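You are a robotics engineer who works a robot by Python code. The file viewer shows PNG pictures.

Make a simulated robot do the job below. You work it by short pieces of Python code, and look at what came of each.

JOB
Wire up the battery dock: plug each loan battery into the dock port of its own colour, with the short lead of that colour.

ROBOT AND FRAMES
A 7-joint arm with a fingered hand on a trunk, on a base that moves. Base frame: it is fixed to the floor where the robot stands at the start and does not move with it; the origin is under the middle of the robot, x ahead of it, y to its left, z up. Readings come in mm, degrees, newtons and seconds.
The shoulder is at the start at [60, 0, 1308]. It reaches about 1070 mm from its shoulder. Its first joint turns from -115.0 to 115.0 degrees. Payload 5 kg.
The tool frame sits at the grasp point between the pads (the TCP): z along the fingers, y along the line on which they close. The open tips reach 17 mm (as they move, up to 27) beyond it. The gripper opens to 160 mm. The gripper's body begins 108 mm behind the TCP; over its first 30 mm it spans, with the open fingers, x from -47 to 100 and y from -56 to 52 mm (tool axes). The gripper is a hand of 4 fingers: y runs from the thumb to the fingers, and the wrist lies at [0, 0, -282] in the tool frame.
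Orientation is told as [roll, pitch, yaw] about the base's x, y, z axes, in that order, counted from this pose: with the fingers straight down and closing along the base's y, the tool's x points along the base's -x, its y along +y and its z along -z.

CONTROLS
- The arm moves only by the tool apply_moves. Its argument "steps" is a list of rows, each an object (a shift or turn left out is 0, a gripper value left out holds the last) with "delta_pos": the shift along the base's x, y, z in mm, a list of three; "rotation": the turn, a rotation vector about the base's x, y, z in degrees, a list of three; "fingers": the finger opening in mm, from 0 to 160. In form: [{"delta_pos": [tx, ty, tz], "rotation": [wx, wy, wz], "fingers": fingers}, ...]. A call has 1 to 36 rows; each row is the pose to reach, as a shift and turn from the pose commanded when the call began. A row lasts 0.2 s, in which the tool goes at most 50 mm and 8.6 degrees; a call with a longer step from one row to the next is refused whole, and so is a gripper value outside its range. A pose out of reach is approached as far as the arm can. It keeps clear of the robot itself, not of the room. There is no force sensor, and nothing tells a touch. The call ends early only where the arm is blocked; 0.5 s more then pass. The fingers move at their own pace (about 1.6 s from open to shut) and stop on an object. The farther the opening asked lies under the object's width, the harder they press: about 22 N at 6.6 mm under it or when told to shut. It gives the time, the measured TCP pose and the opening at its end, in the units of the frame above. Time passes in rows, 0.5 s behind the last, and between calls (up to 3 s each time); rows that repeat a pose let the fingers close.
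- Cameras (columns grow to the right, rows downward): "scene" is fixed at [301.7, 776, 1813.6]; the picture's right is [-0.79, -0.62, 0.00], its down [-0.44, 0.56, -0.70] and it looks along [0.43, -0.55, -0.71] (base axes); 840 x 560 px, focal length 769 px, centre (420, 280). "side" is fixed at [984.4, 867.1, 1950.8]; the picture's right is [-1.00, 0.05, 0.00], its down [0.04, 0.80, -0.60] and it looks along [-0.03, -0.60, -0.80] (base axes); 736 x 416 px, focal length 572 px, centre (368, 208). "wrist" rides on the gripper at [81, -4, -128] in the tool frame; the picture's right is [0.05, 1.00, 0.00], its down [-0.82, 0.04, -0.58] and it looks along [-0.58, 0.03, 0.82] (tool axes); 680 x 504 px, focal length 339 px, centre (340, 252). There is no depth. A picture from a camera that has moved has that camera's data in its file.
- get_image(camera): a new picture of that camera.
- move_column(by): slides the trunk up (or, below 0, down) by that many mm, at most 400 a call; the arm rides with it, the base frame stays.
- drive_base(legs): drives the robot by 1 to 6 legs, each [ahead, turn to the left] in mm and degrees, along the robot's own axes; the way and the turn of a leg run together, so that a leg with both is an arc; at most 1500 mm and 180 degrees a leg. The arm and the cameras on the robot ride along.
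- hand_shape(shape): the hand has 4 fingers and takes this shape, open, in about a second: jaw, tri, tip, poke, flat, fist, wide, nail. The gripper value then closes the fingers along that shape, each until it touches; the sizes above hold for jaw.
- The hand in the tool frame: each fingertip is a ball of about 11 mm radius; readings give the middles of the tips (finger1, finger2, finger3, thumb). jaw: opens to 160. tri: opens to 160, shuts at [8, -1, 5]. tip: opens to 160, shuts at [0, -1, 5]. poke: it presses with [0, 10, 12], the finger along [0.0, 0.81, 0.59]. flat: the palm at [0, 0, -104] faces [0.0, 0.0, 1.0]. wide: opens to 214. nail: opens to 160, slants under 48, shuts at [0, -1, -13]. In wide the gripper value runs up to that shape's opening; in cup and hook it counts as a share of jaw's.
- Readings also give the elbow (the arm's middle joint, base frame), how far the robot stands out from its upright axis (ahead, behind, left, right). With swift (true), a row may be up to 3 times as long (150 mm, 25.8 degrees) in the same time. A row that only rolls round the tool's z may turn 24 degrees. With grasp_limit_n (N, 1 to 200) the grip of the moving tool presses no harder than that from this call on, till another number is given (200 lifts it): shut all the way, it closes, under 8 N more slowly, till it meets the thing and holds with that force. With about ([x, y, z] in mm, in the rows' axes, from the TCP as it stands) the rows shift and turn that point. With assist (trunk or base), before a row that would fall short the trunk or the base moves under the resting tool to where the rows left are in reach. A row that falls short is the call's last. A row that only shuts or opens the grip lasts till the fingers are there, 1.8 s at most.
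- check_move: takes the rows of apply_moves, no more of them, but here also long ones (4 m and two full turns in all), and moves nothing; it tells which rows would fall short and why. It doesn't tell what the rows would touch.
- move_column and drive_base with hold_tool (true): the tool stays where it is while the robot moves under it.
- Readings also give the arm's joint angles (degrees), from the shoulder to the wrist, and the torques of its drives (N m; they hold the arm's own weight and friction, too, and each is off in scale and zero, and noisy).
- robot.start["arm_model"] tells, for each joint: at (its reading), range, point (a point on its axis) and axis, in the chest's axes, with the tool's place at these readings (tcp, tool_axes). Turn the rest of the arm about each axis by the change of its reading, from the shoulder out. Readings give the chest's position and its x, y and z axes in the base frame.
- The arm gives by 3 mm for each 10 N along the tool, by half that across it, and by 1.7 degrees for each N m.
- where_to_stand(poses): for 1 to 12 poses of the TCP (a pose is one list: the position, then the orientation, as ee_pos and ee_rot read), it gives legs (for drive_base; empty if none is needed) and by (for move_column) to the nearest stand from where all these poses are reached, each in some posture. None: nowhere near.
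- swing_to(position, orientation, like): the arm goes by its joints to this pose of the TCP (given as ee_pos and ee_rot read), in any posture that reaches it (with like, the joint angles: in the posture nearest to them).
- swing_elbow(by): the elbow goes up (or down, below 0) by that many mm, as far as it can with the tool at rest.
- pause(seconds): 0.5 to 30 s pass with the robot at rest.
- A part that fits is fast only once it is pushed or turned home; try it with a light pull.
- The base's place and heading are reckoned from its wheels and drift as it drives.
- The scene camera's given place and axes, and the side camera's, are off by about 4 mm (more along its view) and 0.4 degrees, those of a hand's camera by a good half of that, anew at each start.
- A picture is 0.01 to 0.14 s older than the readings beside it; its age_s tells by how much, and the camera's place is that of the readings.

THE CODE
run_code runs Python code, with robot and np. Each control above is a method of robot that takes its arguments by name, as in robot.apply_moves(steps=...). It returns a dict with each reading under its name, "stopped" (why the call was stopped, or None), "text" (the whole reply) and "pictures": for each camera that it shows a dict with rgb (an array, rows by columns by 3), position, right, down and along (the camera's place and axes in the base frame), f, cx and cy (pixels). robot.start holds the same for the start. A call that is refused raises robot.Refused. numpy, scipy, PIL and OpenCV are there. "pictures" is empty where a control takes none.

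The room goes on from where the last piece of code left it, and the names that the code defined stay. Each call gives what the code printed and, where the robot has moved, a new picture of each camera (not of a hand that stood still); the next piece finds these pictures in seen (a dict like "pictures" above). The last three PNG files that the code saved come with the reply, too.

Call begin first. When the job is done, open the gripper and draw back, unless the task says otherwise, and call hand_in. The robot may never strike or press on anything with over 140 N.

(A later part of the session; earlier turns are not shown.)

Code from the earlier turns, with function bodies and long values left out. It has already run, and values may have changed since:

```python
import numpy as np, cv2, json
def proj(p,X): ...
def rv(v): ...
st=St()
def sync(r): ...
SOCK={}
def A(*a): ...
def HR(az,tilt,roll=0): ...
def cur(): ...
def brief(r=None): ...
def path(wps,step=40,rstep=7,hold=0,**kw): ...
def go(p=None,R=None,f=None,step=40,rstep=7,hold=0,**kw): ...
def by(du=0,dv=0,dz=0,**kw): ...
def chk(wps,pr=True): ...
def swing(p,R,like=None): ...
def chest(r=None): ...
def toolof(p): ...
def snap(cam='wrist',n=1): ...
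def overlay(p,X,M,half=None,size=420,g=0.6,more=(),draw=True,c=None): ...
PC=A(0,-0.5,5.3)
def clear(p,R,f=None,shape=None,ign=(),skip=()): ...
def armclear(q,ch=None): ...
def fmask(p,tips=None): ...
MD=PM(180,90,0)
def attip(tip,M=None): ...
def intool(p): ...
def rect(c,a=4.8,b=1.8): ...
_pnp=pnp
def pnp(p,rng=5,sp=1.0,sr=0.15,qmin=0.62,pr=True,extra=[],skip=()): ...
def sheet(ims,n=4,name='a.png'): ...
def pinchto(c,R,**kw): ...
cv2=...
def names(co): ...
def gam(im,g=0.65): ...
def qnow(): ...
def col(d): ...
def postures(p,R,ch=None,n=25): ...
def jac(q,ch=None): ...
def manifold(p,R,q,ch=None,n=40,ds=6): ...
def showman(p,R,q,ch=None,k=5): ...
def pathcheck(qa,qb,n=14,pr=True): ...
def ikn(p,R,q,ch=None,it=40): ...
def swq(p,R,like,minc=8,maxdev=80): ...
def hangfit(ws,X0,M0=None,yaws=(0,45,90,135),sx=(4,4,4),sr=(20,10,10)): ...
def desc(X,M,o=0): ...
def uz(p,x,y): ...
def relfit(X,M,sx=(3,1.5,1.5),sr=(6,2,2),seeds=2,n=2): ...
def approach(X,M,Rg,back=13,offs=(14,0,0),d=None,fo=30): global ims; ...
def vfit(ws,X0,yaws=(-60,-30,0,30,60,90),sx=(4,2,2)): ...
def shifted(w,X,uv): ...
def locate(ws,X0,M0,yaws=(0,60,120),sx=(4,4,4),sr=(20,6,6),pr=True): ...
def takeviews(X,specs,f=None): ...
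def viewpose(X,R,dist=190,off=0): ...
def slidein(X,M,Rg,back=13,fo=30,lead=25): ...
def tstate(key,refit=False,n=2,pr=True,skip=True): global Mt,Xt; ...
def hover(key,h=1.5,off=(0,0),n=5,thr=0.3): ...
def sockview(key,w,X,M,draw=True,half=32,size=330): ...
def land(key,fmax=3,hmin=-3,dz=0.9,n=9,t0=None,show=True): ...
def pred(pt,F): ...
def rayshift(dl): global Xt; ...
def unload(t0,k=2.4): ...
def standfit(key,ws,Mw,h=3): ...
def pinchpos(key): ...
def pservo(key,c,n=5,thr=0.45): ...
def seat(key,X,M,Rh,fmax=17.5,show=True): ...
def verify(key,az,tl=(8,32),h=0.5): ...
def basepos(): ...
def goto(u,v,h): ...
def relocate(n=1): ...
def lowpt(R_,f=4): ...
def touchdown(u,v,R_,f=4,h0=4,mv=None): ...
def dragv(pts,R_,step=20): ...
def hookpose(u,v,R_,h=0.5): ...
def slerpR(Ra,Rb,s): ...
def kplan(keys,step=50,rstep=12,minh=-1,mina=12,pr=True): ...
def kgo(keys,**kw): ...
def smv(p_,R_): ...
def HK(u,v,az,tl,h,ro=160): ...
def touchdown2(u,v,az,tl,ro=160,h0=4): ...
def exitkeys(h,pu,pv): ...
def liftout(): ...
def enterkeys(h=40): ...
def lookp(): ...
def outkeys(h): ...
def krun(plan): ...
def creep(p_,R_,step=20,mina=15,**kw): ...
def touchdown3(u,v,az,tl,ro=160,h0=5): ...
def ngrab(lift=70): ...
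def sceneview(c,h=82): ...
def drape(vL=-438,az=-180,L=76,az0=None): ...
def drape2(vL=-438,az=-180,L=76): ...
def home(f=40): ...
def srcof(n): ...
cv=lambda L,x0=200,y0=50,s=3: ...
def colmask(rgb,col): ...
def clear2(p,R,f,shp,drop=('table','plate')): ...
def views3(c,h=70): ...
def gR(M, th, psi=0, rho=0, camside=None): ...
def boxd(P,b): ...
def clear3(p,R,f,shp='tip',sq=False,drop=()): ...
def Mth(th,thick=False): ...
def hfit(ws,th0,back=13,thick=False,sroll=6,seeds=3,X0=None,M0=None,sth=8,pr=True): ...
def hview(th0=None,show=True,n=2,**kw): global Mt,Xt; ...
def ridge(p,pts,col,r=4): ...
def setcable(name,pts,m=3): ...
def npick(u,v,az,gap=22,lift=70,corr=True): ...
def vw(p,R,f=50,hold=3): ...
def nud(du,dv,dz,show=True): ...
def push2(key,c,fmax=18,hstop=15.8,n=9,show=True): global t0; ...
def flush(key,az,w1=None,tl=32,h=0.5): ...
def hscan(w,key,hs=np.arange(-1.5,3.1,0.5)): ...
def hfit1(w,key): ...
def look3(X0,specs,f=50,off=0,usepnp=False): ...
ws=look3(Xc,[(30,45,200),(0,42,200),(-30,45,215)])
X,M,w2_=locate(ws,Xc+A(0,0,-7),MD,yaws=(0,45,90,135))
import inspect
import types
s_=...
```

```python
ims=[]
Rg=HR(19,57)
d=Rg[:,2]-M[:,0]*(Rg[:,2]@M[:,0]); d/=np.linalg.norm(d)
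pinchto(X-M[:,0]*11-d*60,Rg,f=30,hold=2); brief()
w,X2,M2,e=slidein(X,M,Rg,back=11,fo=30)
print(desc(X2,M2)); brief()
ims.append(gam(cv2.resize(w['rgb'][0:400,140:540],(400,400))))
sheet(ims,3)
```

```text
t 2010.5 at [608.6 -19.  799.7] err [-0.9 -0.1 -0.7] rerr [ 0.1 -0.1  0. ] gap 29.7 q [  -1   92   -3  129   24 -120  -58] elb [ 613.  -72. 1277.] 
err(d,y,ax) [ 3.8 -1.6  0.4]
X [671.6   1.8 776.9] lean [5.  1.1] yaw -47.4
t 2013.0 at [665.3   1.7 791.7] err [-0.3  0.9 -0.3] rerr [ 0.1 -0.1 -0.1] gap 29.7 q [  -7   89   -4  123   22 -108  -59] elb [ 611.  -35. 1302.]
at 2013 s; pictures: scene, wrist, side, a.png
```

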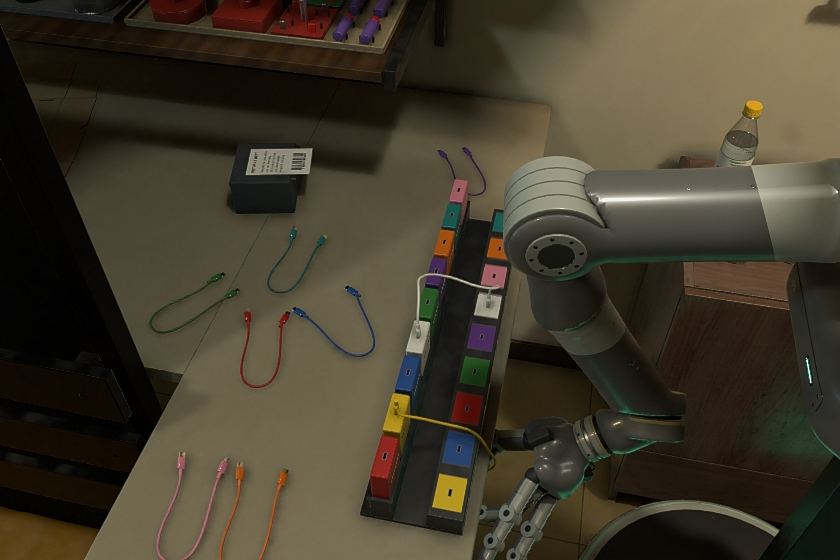

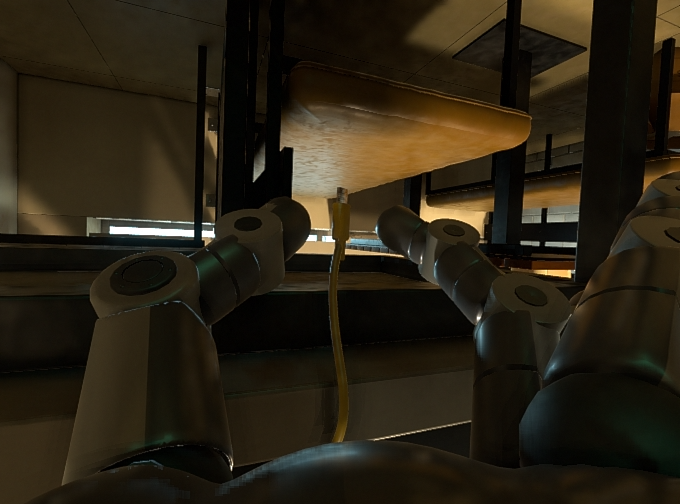

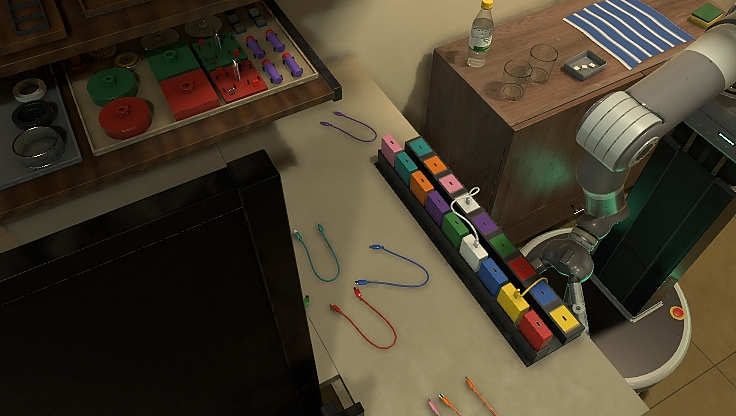

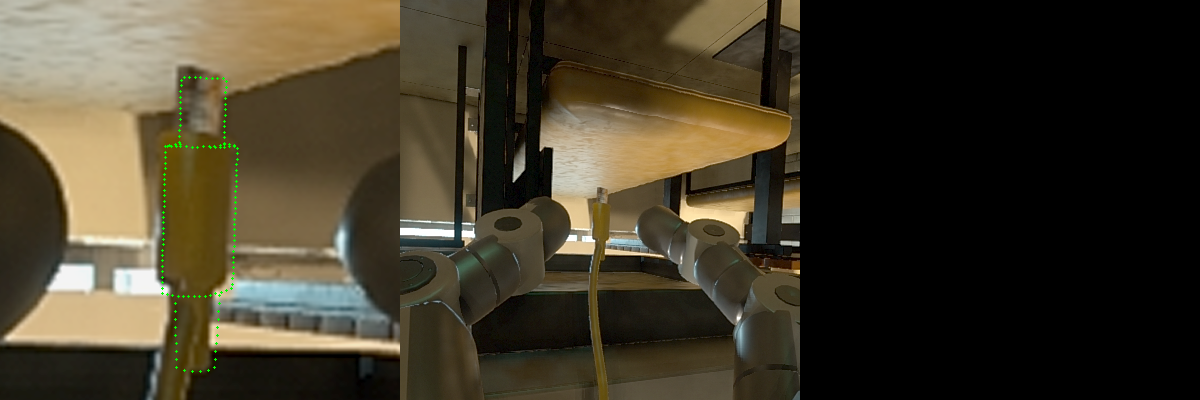

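```python
ims=[]
X3,M3,_=locate(ws+[w],X2,M2,yaws=(0,15,-15),sx=(2,2,2),sr=(8,3,3))
tp,tR=toolof(w); print('e',np.round(tR.T@(X3-M3[:,0]*11-(tp+tR@PC)),1), np.round(X3-M3[:,0]*11-(tp+tR@PC),1))
for w_ in ws+[w]: ims.append(overlay(w_,X3,M3,size=400))
sheet(ims,3)
```

```text
locate s 0.66 X [670.1   1.6 777.8] lean [1.4 0.3] yaw -44.0 ray res [0.57, 0.57, 0.64] alt yaw [' -44.0', ' -44.0']
e [-0.9 -1.2  1.3] [ 1.8 -0.6  0. ]
at 2013 s; pictures: a.png
```

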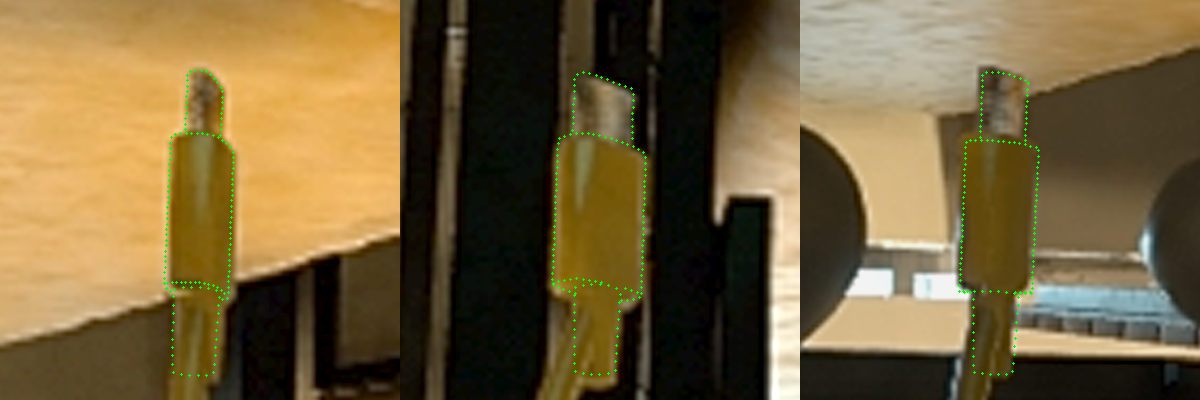

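```python
ims=[]
by(1.8,-0.6,0,tol=0,hold=2)
go(f=0,hold=5,tol=-10,grasp_limit_n=3); print(st.r['finger_gap'])
go(f=0,hold=3,tol=-10,grasp_limit_n=7); print(st.r['finger_gap'])
w=snap('wrist',2); ims.append(gam(cv2.resize(w['rgb'][130:290,260:420],(400,400))))
by(-45,-8,3,step=12,tol=-5,hold=2); print(st.r['finger_gap'])
w=snap('wrist',2); fmask(w)
Xt,Mt=hfit([w],58,back=11,thick=True,sroll=15)
ims.append(overlay(intool(w),Xt,Mt,size=400,half=45,c=(341,215)))
ims.append(gam(cv2.resize(w['rgb'][100:500,140:540],(400,400))))
sheet(ims,3); brief()
```

```text
0.6
0.5
0.5
  hfit 0.502 th 52.1 side -2.8 roll -0.9 pinch in plug [-11.4   0.3  -0.7] tip [15.1 -1.3 16.4]
  hfit 0.501 th 52.0 side -3.0 roll 2.8 pinch in plug [-11.5   0.1  -0.7] tip [15.  -1.4 16.7]
  hfit 0.501 th 52.2 side -3.2 roll 1.8 pinch in plug [-11.5   0.2  -0.7] tip [15.1 -1.4 16.5]
t 2018.5 at [621.4  -8.8 796.6] err [-1.  -1.   1.6] rerr [ 0.1  0.  -0.1] gap 0.5 q [  -3   92   -2  127   24 -117  -59] elb [ 613.  -62. 1282.]
at 2019 s; pictures: scene, wrist, side, a.png
```

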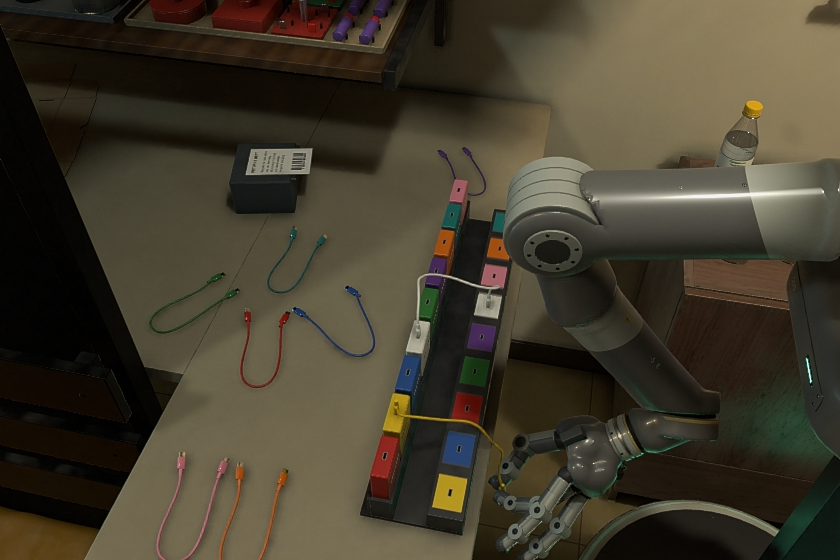

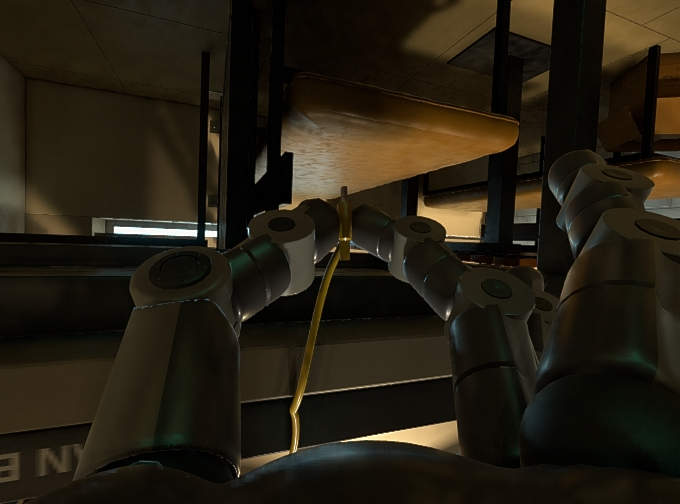

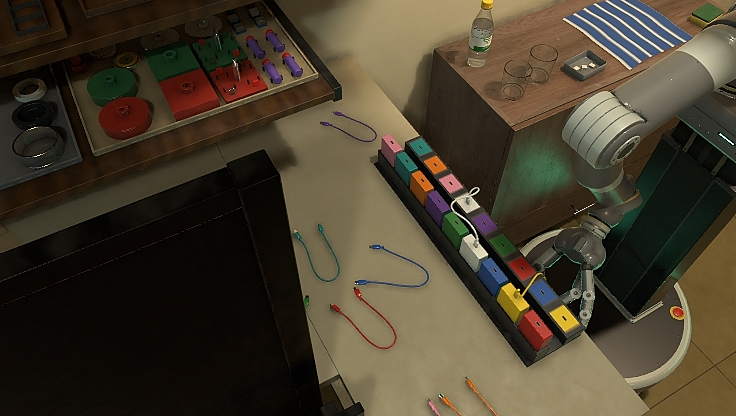

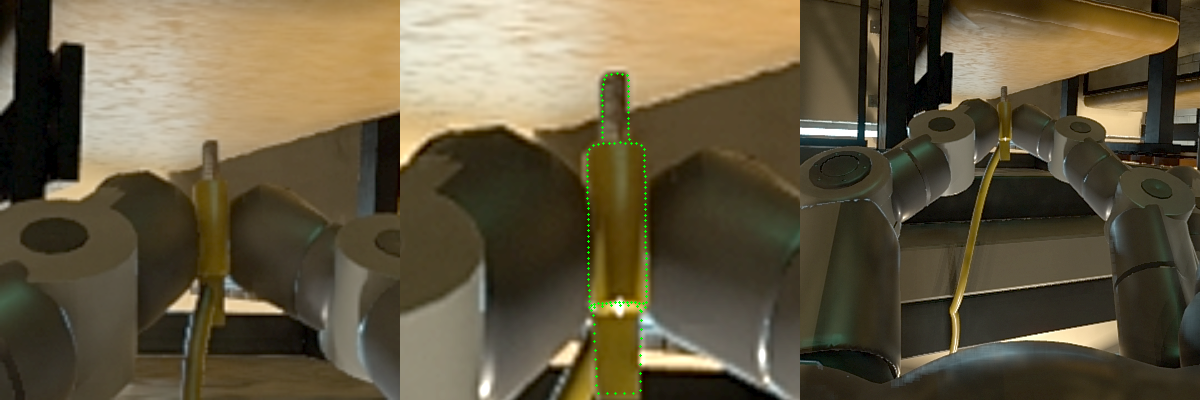

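```python
ims=[]
pinchto(A(592,0,832),HR(-5,35),step=12,rstep=4,hold=3); brief()
views3(A(630,0,870))
go(f=30,hold=8)
views3(A(630,0,870))
sheet(ims,3)
```

```text
t 2021.0 at [589.6  -0.2 836.7] err [ 0.6 -1.   0.3] rerr [-0.2 -0.1  0.3] gap 0.5 q [-10  71  10 139  42 -78 -67] elb [ 598.   -7. 1425.]
at 2025 s; pictures: scene, wrist, side, a.png
```

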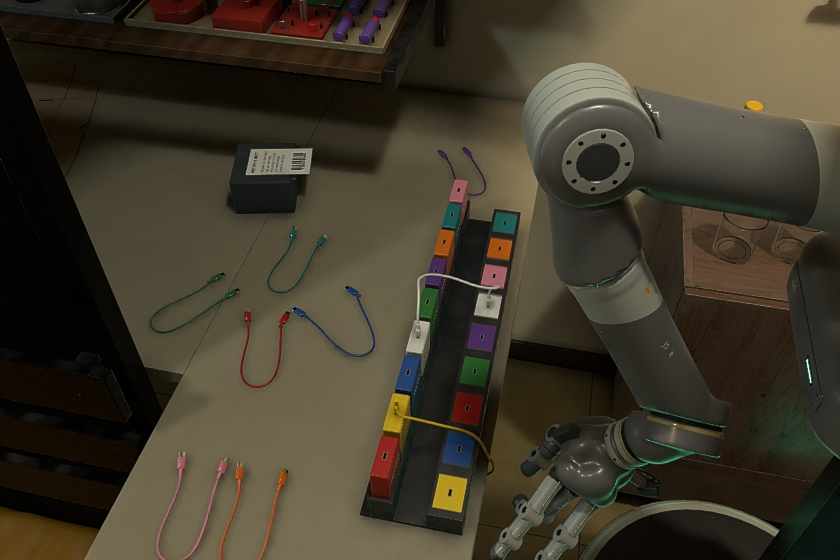

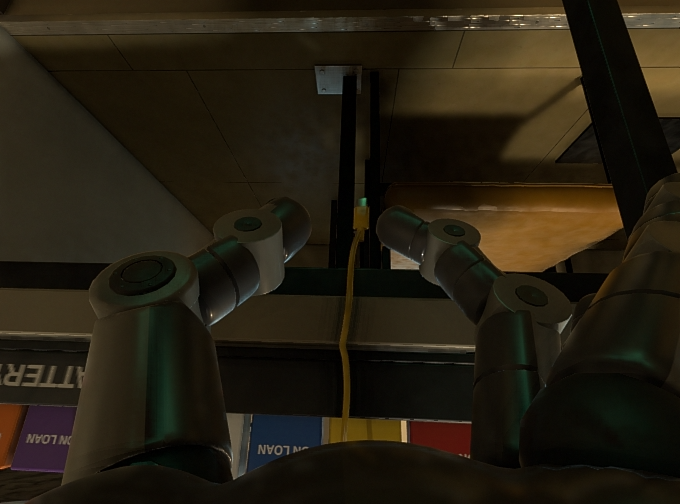

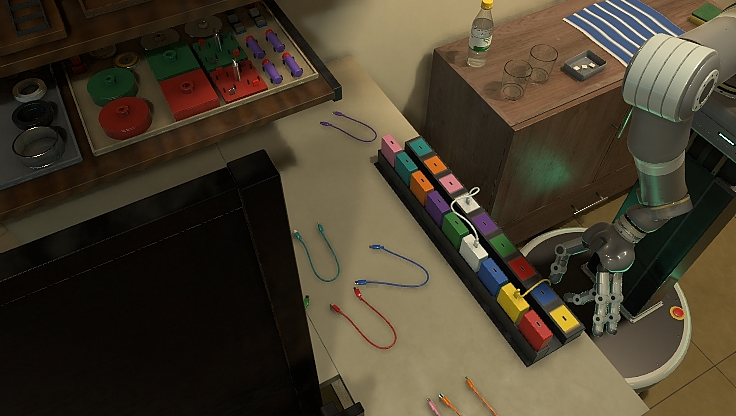

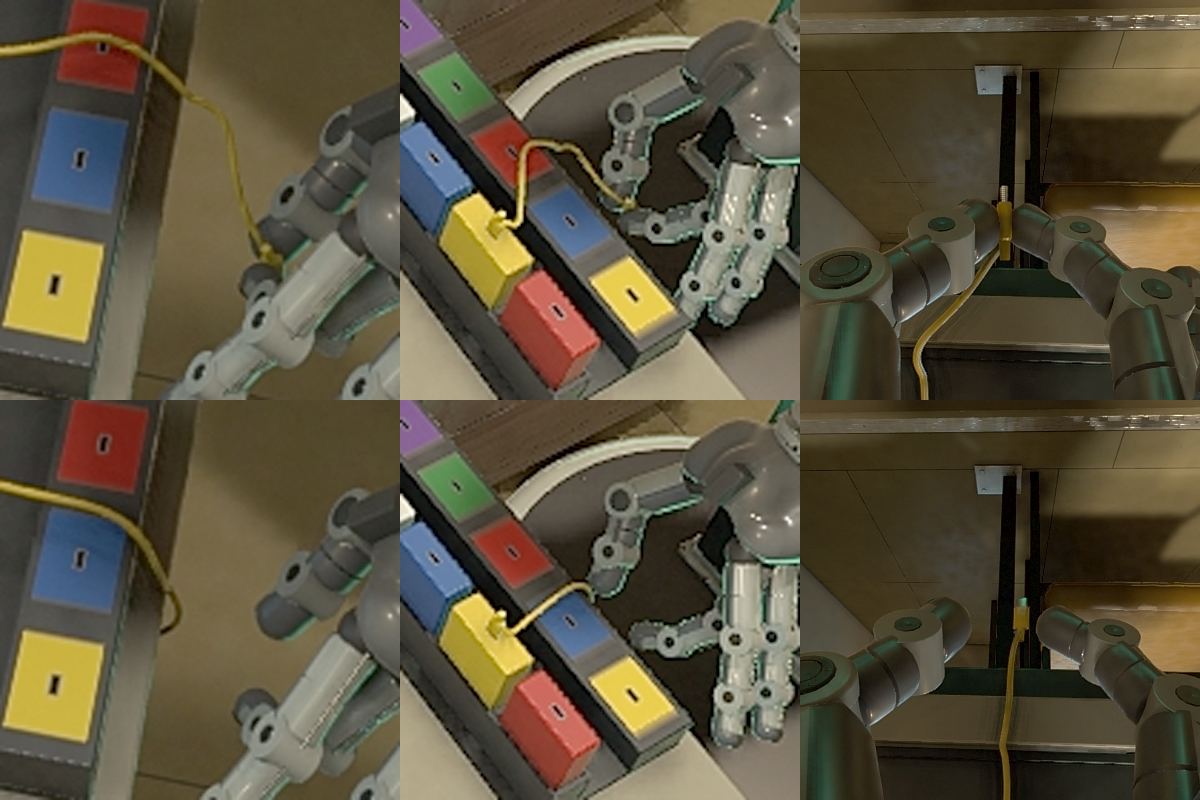

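```python
ims=[]
w0=snap('wrist',2); w0['mask']=None
ws=look3(A(665,8,780),[(30,45,200),(0,42,200)])
for w_ in [w0]+ws:
    c_=proj(w_,A(665,8,780)); x,y=int(c_[0]),int(c_[1]); print(x,y)
    ims.append(gam(cv2.resize(w_['rgb'][y-50:y+50,x-50:x+50],(400,400),interpolation=cv2.INTER_CUBIC)))
sheet(ims,3)
```

```text
360 203
340 227
342 229
at 2028 s; pictures: scene, wrist, side, a.png
```

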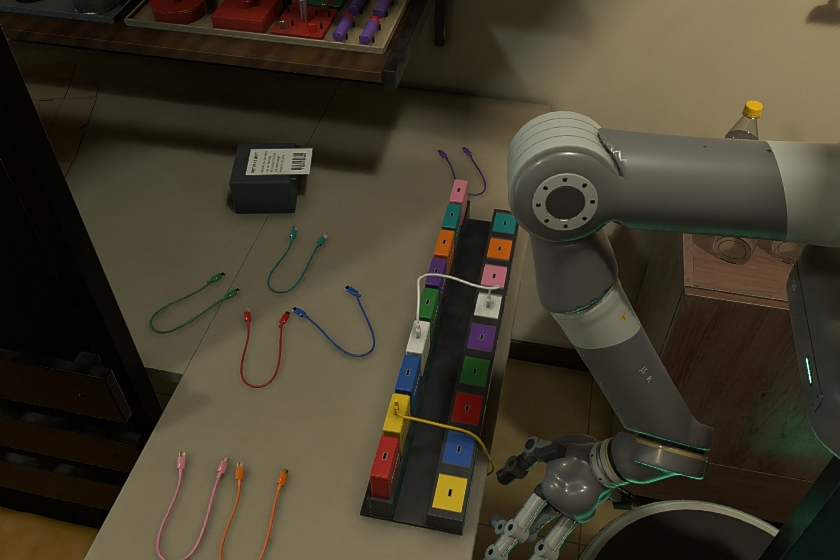

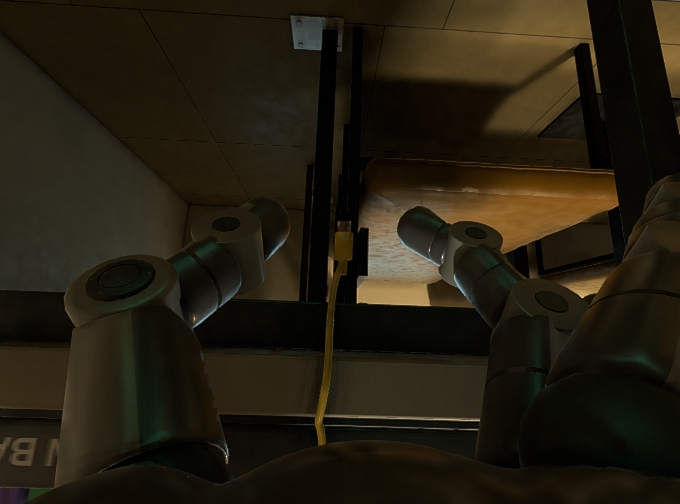

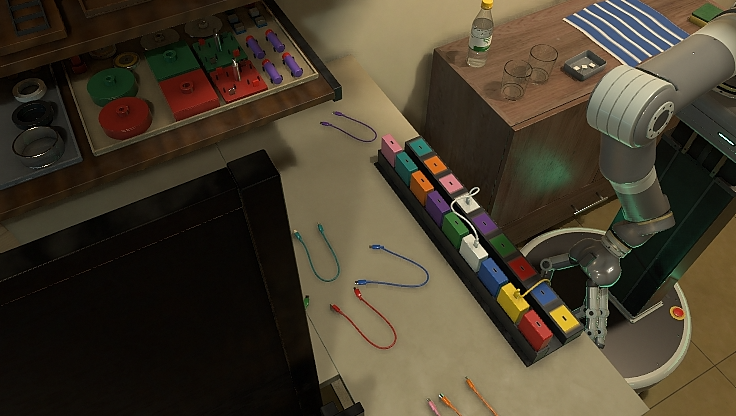

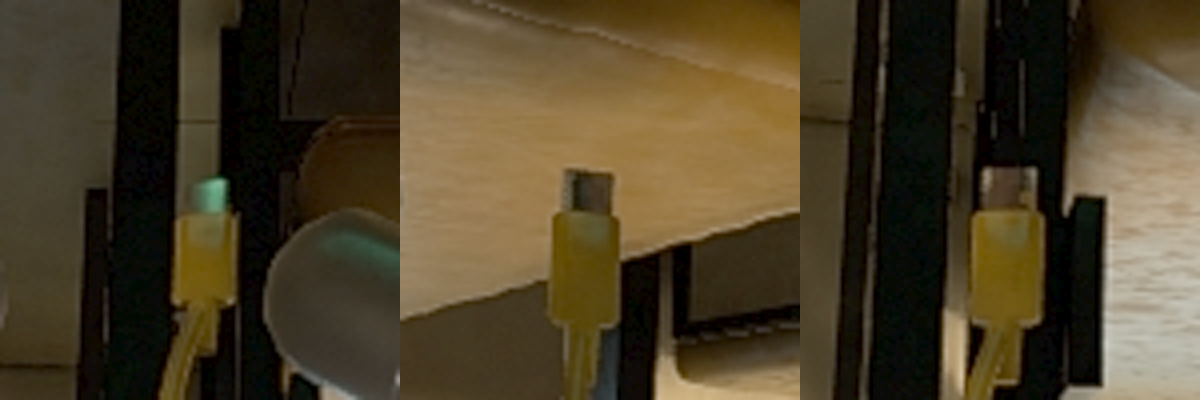

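```python
ims=[]
X,M,w2_=locate([w0]+ws,A(662,9,783),MD,yaws=(0,15,-15))
for w_ in w2_: ims.append(overlay(w_,X,M,size=400))
sheet(ims,3)
for az in (6,10,14,18):
    print(az,[(tl,clear(X-M[:,0]*13-HR(az,tl)@PC,HR(az,tl),26,'tip')[:2]) for tl in (40,43,46,49,52)])
```

```text
locate s 0.69 X [670.4   8.8 780.8] lean [1.1 1. ] yaw -0.9 ray res [0.23, 0.39, 0.23] alt yaw [' -0.9', ' -0.9']
6 [(40, (-14.8, 'f3')), (43, (-14.3, 'f3')), (46, (-11.8, 'f3')), (49, (-9.0, 'f3')), (52, (-6.2, 'f3'))]
10 [(40, (-10.2, 'f3')), (43, (-7.4, 'f3')), (46, (-6.6, 'f3')), (49, (-5.0, 'f3')), (52, (-2.8, 'f3'))]
14 [(40, (-9.7, 'th')), (43, (-7.4, 'th')), (46, (-4.6, 'th')), (49, (-1.6, 'th')), (52, (1.5, 'th'))]
18 [(40, (-11.6, 'th')), (43, (-8.9, 'th')), (46, (-6.2, 'th')), (49, (-3.0, 'th')), (52, (-0.2, 'th'))]
at 2028 s; pictures: a.png
```

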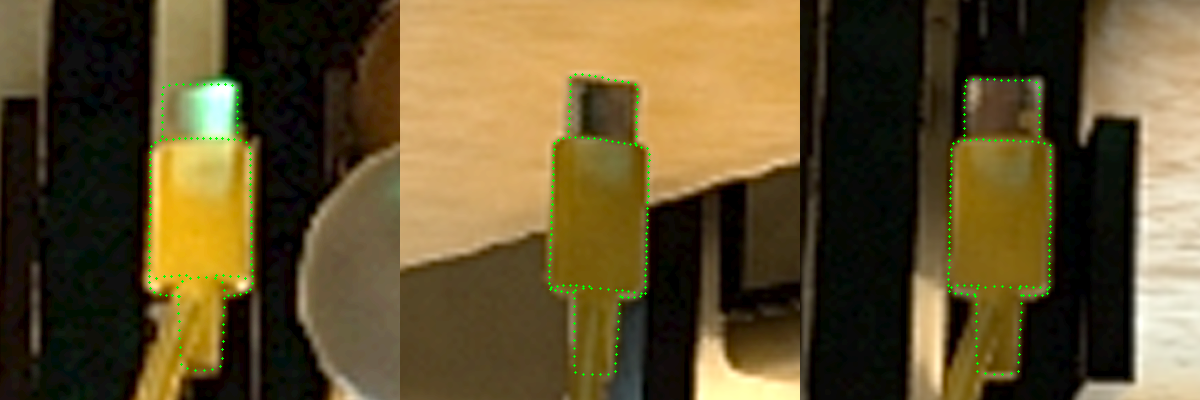

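```python
ims=[]
Rg=HR(13,53)
d=Rg[:,2]-M[:,0]*(Rg[:,2]@M[:,0]); d/=np.linalg.norm(d)
pinchto(X-M[:,0]*12-d*60,Rg,f=26,hold=2)
cg=X-M[:,0]*12
pinchto(cg-d*25,Rg); pinchto(cg,Rg,hold=3,step=10,tol=-1); brief()
w=snap('wrist',2); fmask(w)
X3,M3,_=locate([w0]+ws+[w],X,M,yaws=(0,10,-10),sx=(1,1,1),sr=(8,3,3))
tp,tR=toolof(w); e=X3-M3[:,0]*12-(tp+tR@PC); print('e',np.round(e,1),np.round(e@d,1))
ims.append(overlay(w,X3,M3,size=400))
ims.append(gam(cv2.resize(w['rgb'][0:400,140:540],(400,400))))
sheet(ims,3)
```

```text
t 2031.6 at [667.9   8.5 795.4] err [ 1.5 -0.1 -0.6] rerr [-0.1  0.1 -0.1] gap 25.7 q [  -6   86    2  125   27 -100  -64] elb [ 615.  -33. 1325.] 
locate s 0.70 X [669.7   8.9 781. ] lean [6.4 1.2] yaw -11.7 ray res [0.31, 0.35, 0.24, 0.36] alt yaw [' -11.7', ' -11.7']
e [ 1.6 -0.5 -0.8] 1.4
at 2032 s; pictures: scene, wrist, side, a.png
```

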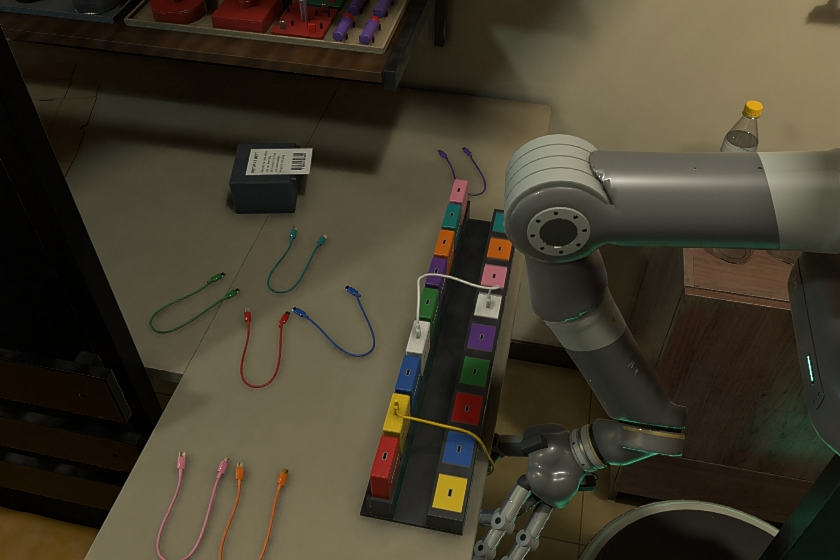

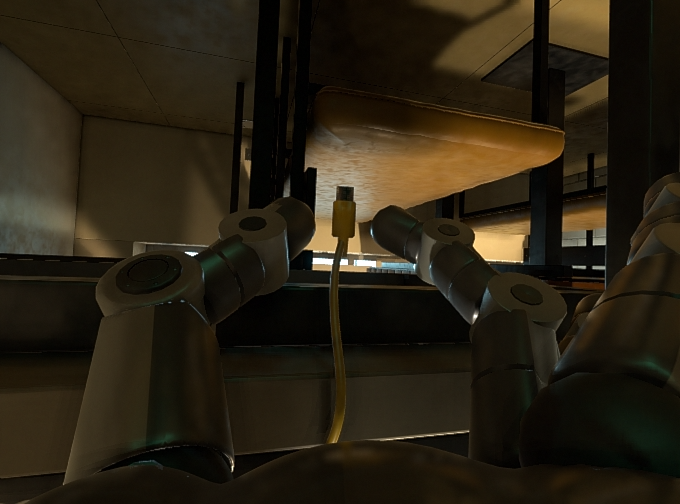

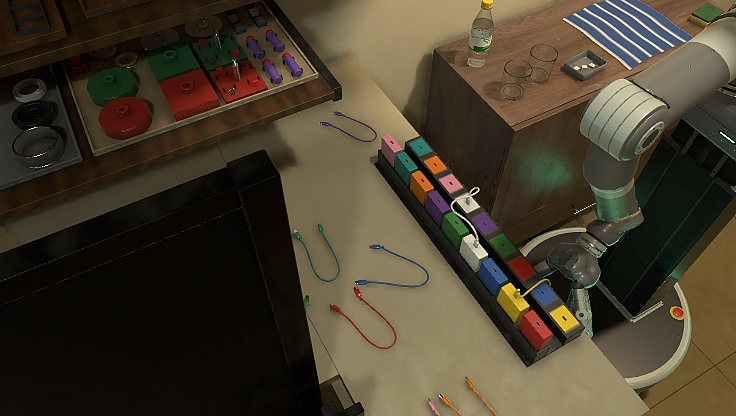

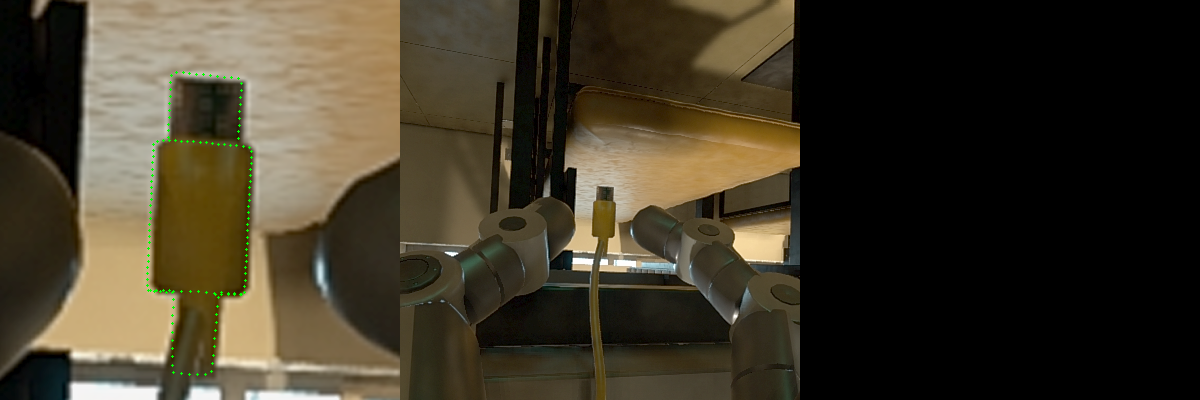

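```python
ims=[]
by(0.6,0,0,tol=-3,hold=2)
go(f=0,hold=5,tol=-10,grasp_limit_n=3); print(st.r['finger_gap'])
go(f=0,hold=3,tol=-10,grasp_limit_n=7); print(st.r['finger_gap'])
w=snap('wrist',2); ims.append(gam(cv2.resize(w['rgb'][130:290,260:420],(400,400))))
by(-45,-3,3,step=12,tol=-5,hold=2); print(st.r['finger_gap'])
go(f=0,hold=3,tol=-10,grasp_limit_n=12); print(st.r['finger_gap'])
w=snap('wrist',2); fmask(w)
Xt,Mt=hfit([w],54,back=12,sroll=15)
ims.append(overlay(intool(w),Xt,Mt,size=400,half=45,c=(341,215)))
ims.append(gam(cv2.resize(w['rgb'][100:500,140:540],(400,400))))
sheet(ims,3); brief()
```

```text
6.7
5.7
5.8
5.3
  hfit 0.596 th 51.7 side -2.7 roll -5.1 pinch in plug [-12.2   0.6  -0.5] tip [15.1 -1.1 17.4]
  hfit 0.595 th 51.8 side -2.7 roll -4.4 pinch in plug [-12.2   0.7  -0.4] tip [15.2 -1.1 17.3]
  hfit 0.595 th 50.9 side -2.6 roll -5.0 pinch in plug [-12.3   0.6  -0.5] tip [15.  -1.  17.7]
t 2037.5 at [620.9   5.5 799.8] err [-1.1 -0.   0.8] rerr [-0.1  0.1 -0.1] gap 5.3 q [  -4   89    4  129   30 -110  -63] elb [ 612.  -51. 1307.]
at 2038 s; pictures: scene, wrist, side, a.png
```

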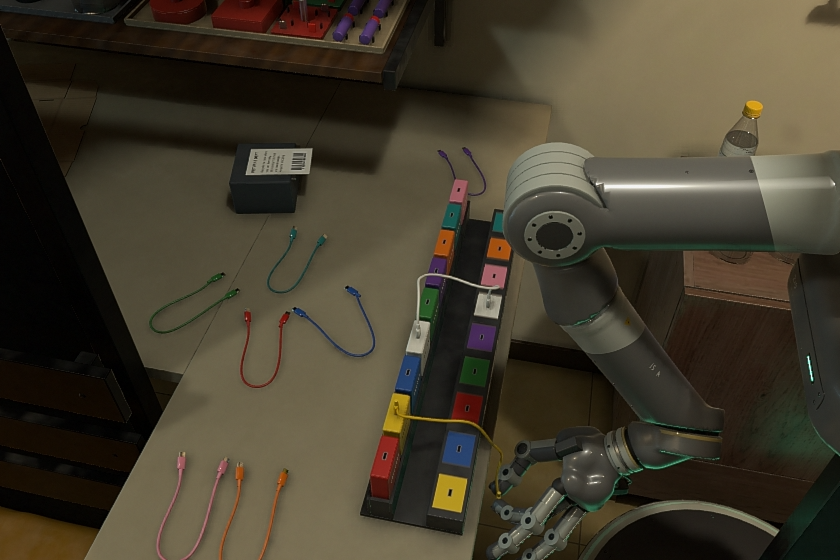

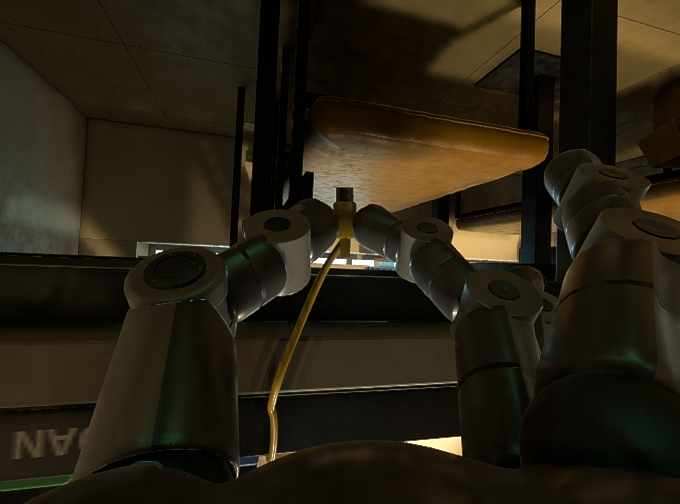

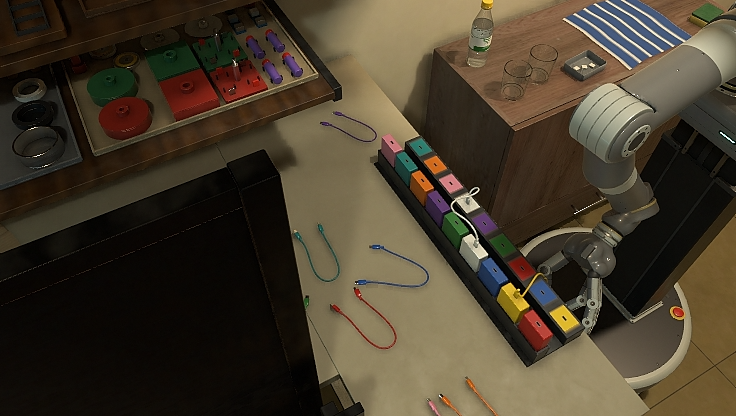

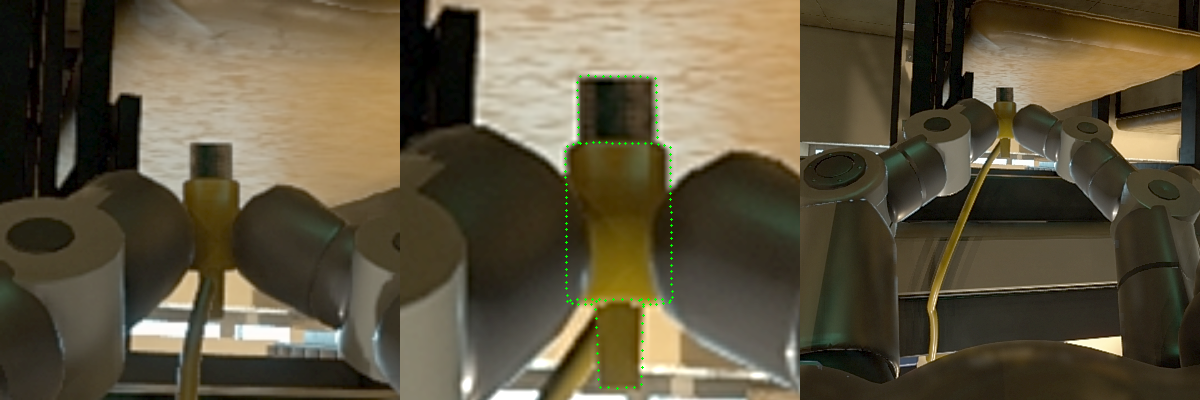

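```python
ims=[]
go(f=0,hold=3,tol=-10,grasp_limit_n=200); print(st.r['finger_gap'])
key='Pyellow'; sk=SOCK[key]
for Md in (MD,rv([0,0,180])@MD):
    p_,R_=attip(sk+A(0,0,25),Md); print(np.round(p_),np.round(R_[:,2],2),np.round(R_[:,1],2))
    if R_[0,2]>0: MP=Md
p_,R_=attip(sk+A(0,0,25),MP)
print(clear3(*attip(sk+A(0,0,-7),MP),0,sq=True), clear3(*attip(sk+A(0,0,0),MP),0,sq=True))
wps=[(A(598,15,860),HR(8,52)),(A(600,45,930),R_),(A(640,70,975),R_),(p_,R_)]
print(chk(wps))
path(wps,step=20,hold=3); brief()
w=snap('wrist',2); fmask(w)
Xt,Mt=hfit([w],52,back=12,sroll=15)
ims.append(overlay(intool(w),Xt,Mt,size=400,half=45,c=(341,215)))
ims.append(gam(cv2.resize(w['rgb'][100:300,240:440],(400,400))))
sheet(ims,3)
```

```text
5.9
[692.  84. 965.] [-0.78 -0.1  -0.62] [ 0.09 -0.99  0.05]
[684.  83. 965.] [ 0.78  0.1  -0.62] [-0.09  0.99  0.05]
(-2.6, 'thnail', 'bar') (4.4, 'thnail', 'bar')
would fall short: row 2, 3 (row 2: joint 4 at its end (1 is at the shoulder); short by 10.0 mm and 1.0 degrees; another posture of the arm reaches the last pose; with assist the robot looks for a place from which the rows are in reach)
False
EXTRA [('out of reach, approached as far as the arm can', 'row 8 (row 8: joint 4 at its end (1 is at the shoulder); short by 8.0 mm and 0.0 degrees)')]
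Traceback (most recent call last):
  File "code289", line 11, in <module>
    path(wps,step=20,hold=3); brief()
    ~~~~^^^^^^^^^^^^^^^^^^^^
RuntimeError: short
at 2040 s; pictures: scene, wrist, side
```

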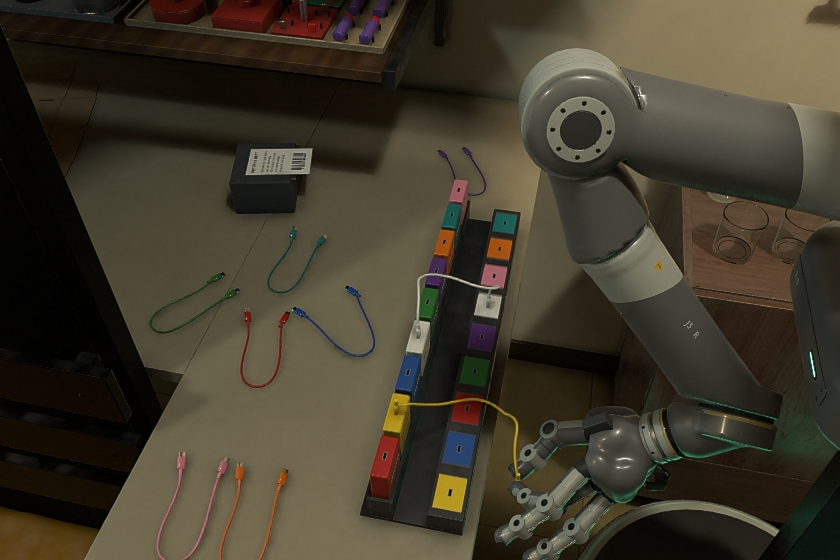

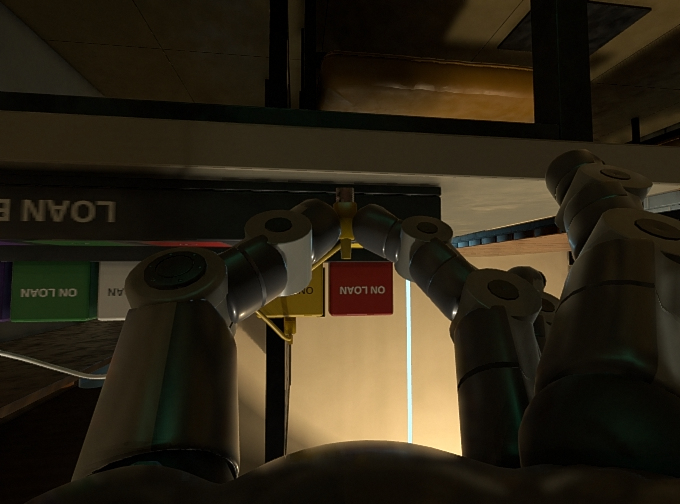

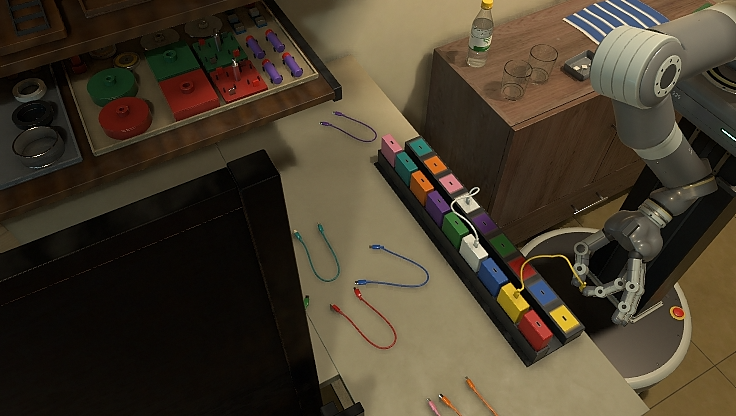

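```python
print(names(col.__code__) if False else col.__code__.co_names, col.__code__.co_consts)
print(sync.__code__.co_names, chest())
r_=robot.move_column(by=100,hold_tool=True); print(r_['stopped'], r_['text'][:300]); sync(r_); brief(); print(chest())
```

```text
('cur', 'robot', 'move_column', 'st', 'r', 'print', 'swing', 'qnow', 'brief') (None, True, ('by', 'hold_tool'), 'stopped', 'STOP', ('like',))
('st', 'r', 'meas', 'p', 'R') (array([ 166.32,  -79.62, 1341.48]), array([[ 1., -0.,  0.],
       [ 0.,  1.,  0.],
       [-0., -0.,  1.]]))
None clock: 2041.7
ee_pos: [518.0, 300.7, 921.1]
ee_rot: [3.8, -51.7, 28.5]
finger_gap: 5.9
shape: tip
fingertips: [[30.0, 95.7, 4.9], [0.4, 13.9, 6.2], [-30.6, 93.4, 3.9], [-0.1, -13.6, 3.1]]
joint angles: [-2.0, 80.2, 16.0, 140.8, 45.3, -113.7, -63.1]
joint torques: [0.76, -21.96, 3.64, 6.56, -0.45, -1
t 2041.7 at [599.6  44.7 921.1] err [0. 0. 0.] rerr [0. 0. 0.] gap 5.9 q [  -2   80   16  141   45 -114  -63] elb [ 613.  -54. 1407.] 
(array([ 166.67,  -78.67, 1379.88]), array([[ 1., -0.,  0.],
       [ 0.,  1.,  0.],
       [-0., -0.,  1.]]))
at 2042 s; pictures: scene, wrist, side
```

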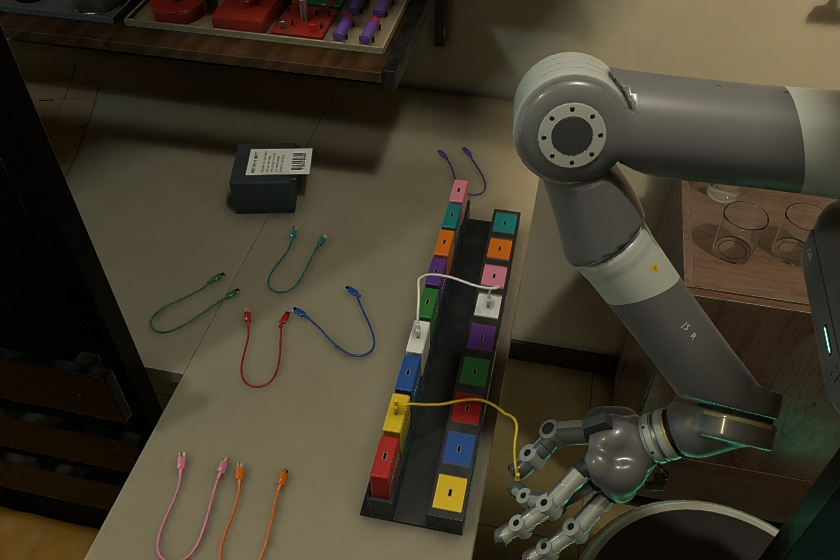

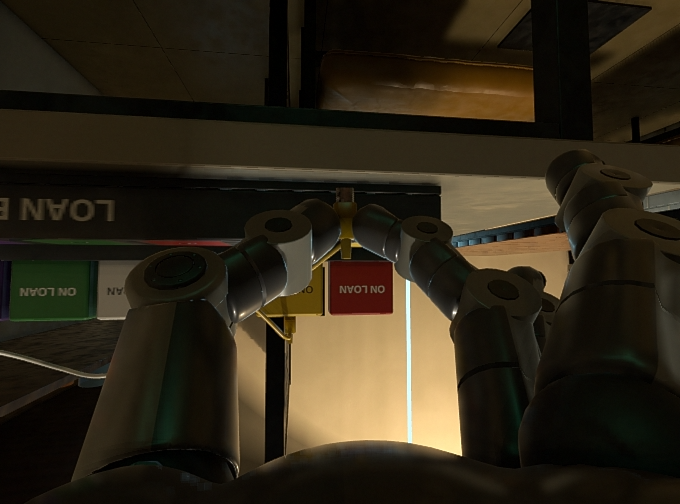

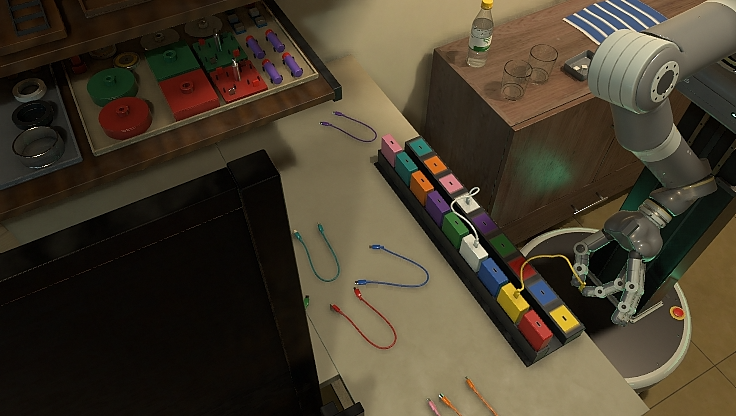

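```python
ims=[]
p_,R_=attip(sk+A(0,0,15),MP)
wps=[(A(635,62,950),R_),(p_,R_)]
ok=chk(wps); print(ok)
if ok:
    path(wps,step=20,hold=3,tol=0); brief()
    w=snap('wrist',2); fmask(w)
    Xt,Mt=hfit([w],52,back=12,sroll=15)
    ims.append(overlay(intool(w),Xt,Mt,size=400,half=45,c=(341,215)))
    tp,tR=toolof(w); ims.append(sockview(key,w,tp+tR@Xt,tR@Mt,size=400,half=45)); ims.append(sockview(key,w,tp+tR@Xt,tR@Mt,False,size=400,half=45))
    sheet(ims,3)
```

```text
every row is in reach
True
t 2043.6 at [686.1  80.6 953.5] err [ 2.4 -2.3 -1.6] rerr [ 0.1 -0.1 -0.2] gap 5.9 q [ -5  68  19 135  42 -91 -74] elb [ 598.  -38. 1490.] 
  hfit 0.543 th 61.2 side -3.4 roll 6.6 pinch in plug [-12.2   1.4   0.1] tip [17.1 -1.2 14.2]
  hfit 0.535 th 50.9 side -3.6 roll -3.2 pinch in plug [-11.9   1.2   0.3] tip [15.2 -1.1 16.6]
  hfit 0.535 th 50.7 side -3.6 roll -2.7 pinch in plug [-12.    1.2   0.2] tip [15.1 -1.1 16.7]
at 2044 s; pictures: scene, wrist, side, a.png
```

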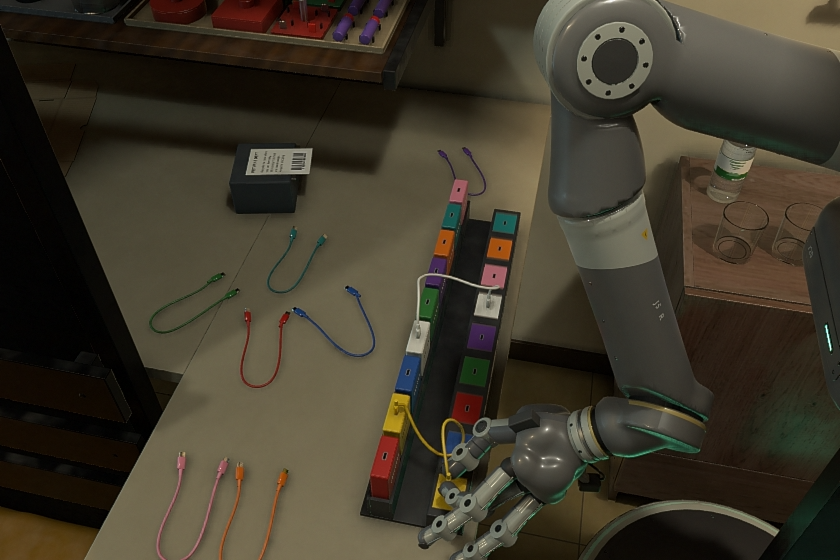

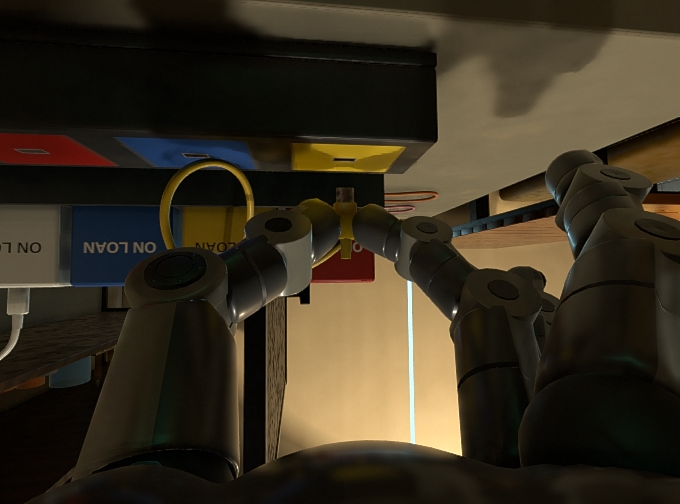

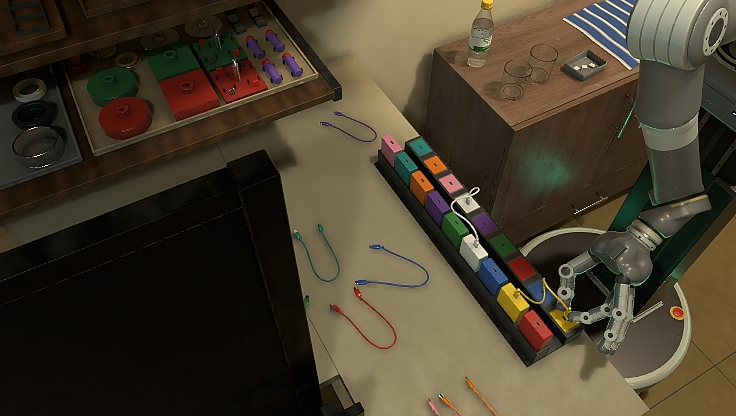

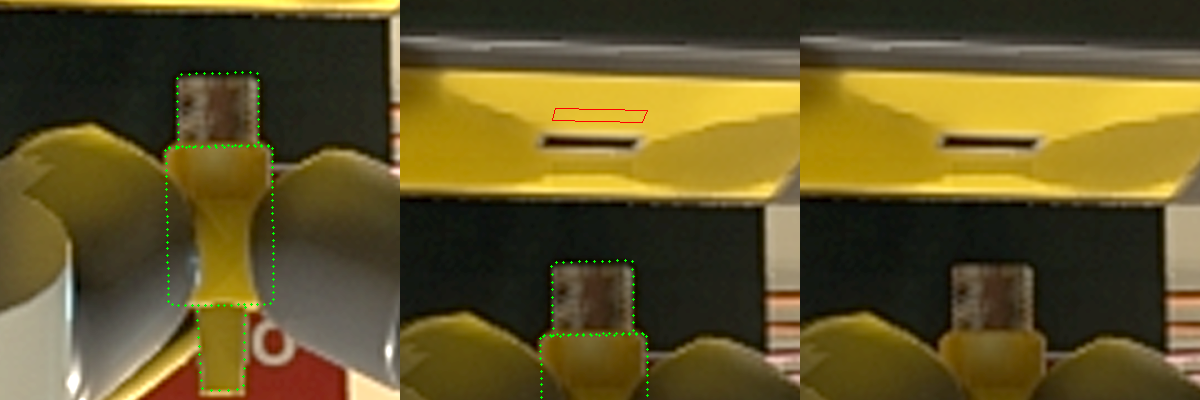

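```python
ims=[]
swing(*cur(),like=qnow()); brief()
w=snap('wrist',3); fmask(w)
q_=pnp(w,rng=12,sp=3,sr=.3); q_=pnp(q_,rng=3,sp=1,sr=.15)
print(q_.get('good'))
for k_ in ('Pyellow','Pblue','Pred'):
    ims.append(overlay(q_,SOCK[k_],MD,half=25,size=400,more=[(rect(SOCK[k_]),(255,0,0))],draw=False,c=proj(q_,SOCK[k_])))
    x,y=proj(q_,SOCK[k_])[:2]; print(k_,np.round([x,y],1))
sheet(ims,3)
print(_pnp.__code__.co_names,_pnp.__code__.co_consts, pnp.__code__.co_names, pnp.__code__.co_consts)
```

```text
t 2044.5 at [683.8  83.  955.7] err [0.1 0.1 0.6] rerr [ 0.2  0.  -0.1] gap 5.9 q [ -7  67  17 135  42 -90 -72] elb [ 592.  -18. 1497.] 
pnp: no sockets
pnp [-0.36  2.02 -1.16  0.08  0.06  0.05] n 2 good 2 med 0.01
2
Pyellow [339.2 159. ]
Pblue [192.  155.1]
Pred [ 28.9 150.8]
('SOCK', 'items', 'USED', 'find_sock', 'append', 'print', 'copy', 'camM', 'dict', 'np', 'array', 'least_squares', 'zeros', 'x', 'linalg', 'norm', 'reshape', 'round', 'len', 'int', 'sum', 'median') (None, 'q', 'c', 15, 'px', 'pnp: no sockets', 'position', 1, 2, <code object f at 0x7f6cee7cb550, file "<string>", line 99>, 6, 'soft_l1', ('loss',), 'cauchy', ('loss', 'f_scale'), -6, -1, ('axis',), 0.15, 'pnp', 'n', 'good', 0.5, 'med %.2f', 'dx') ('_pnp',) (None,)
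at 2044 s; pictures: scene, wrist, side, a.png
```

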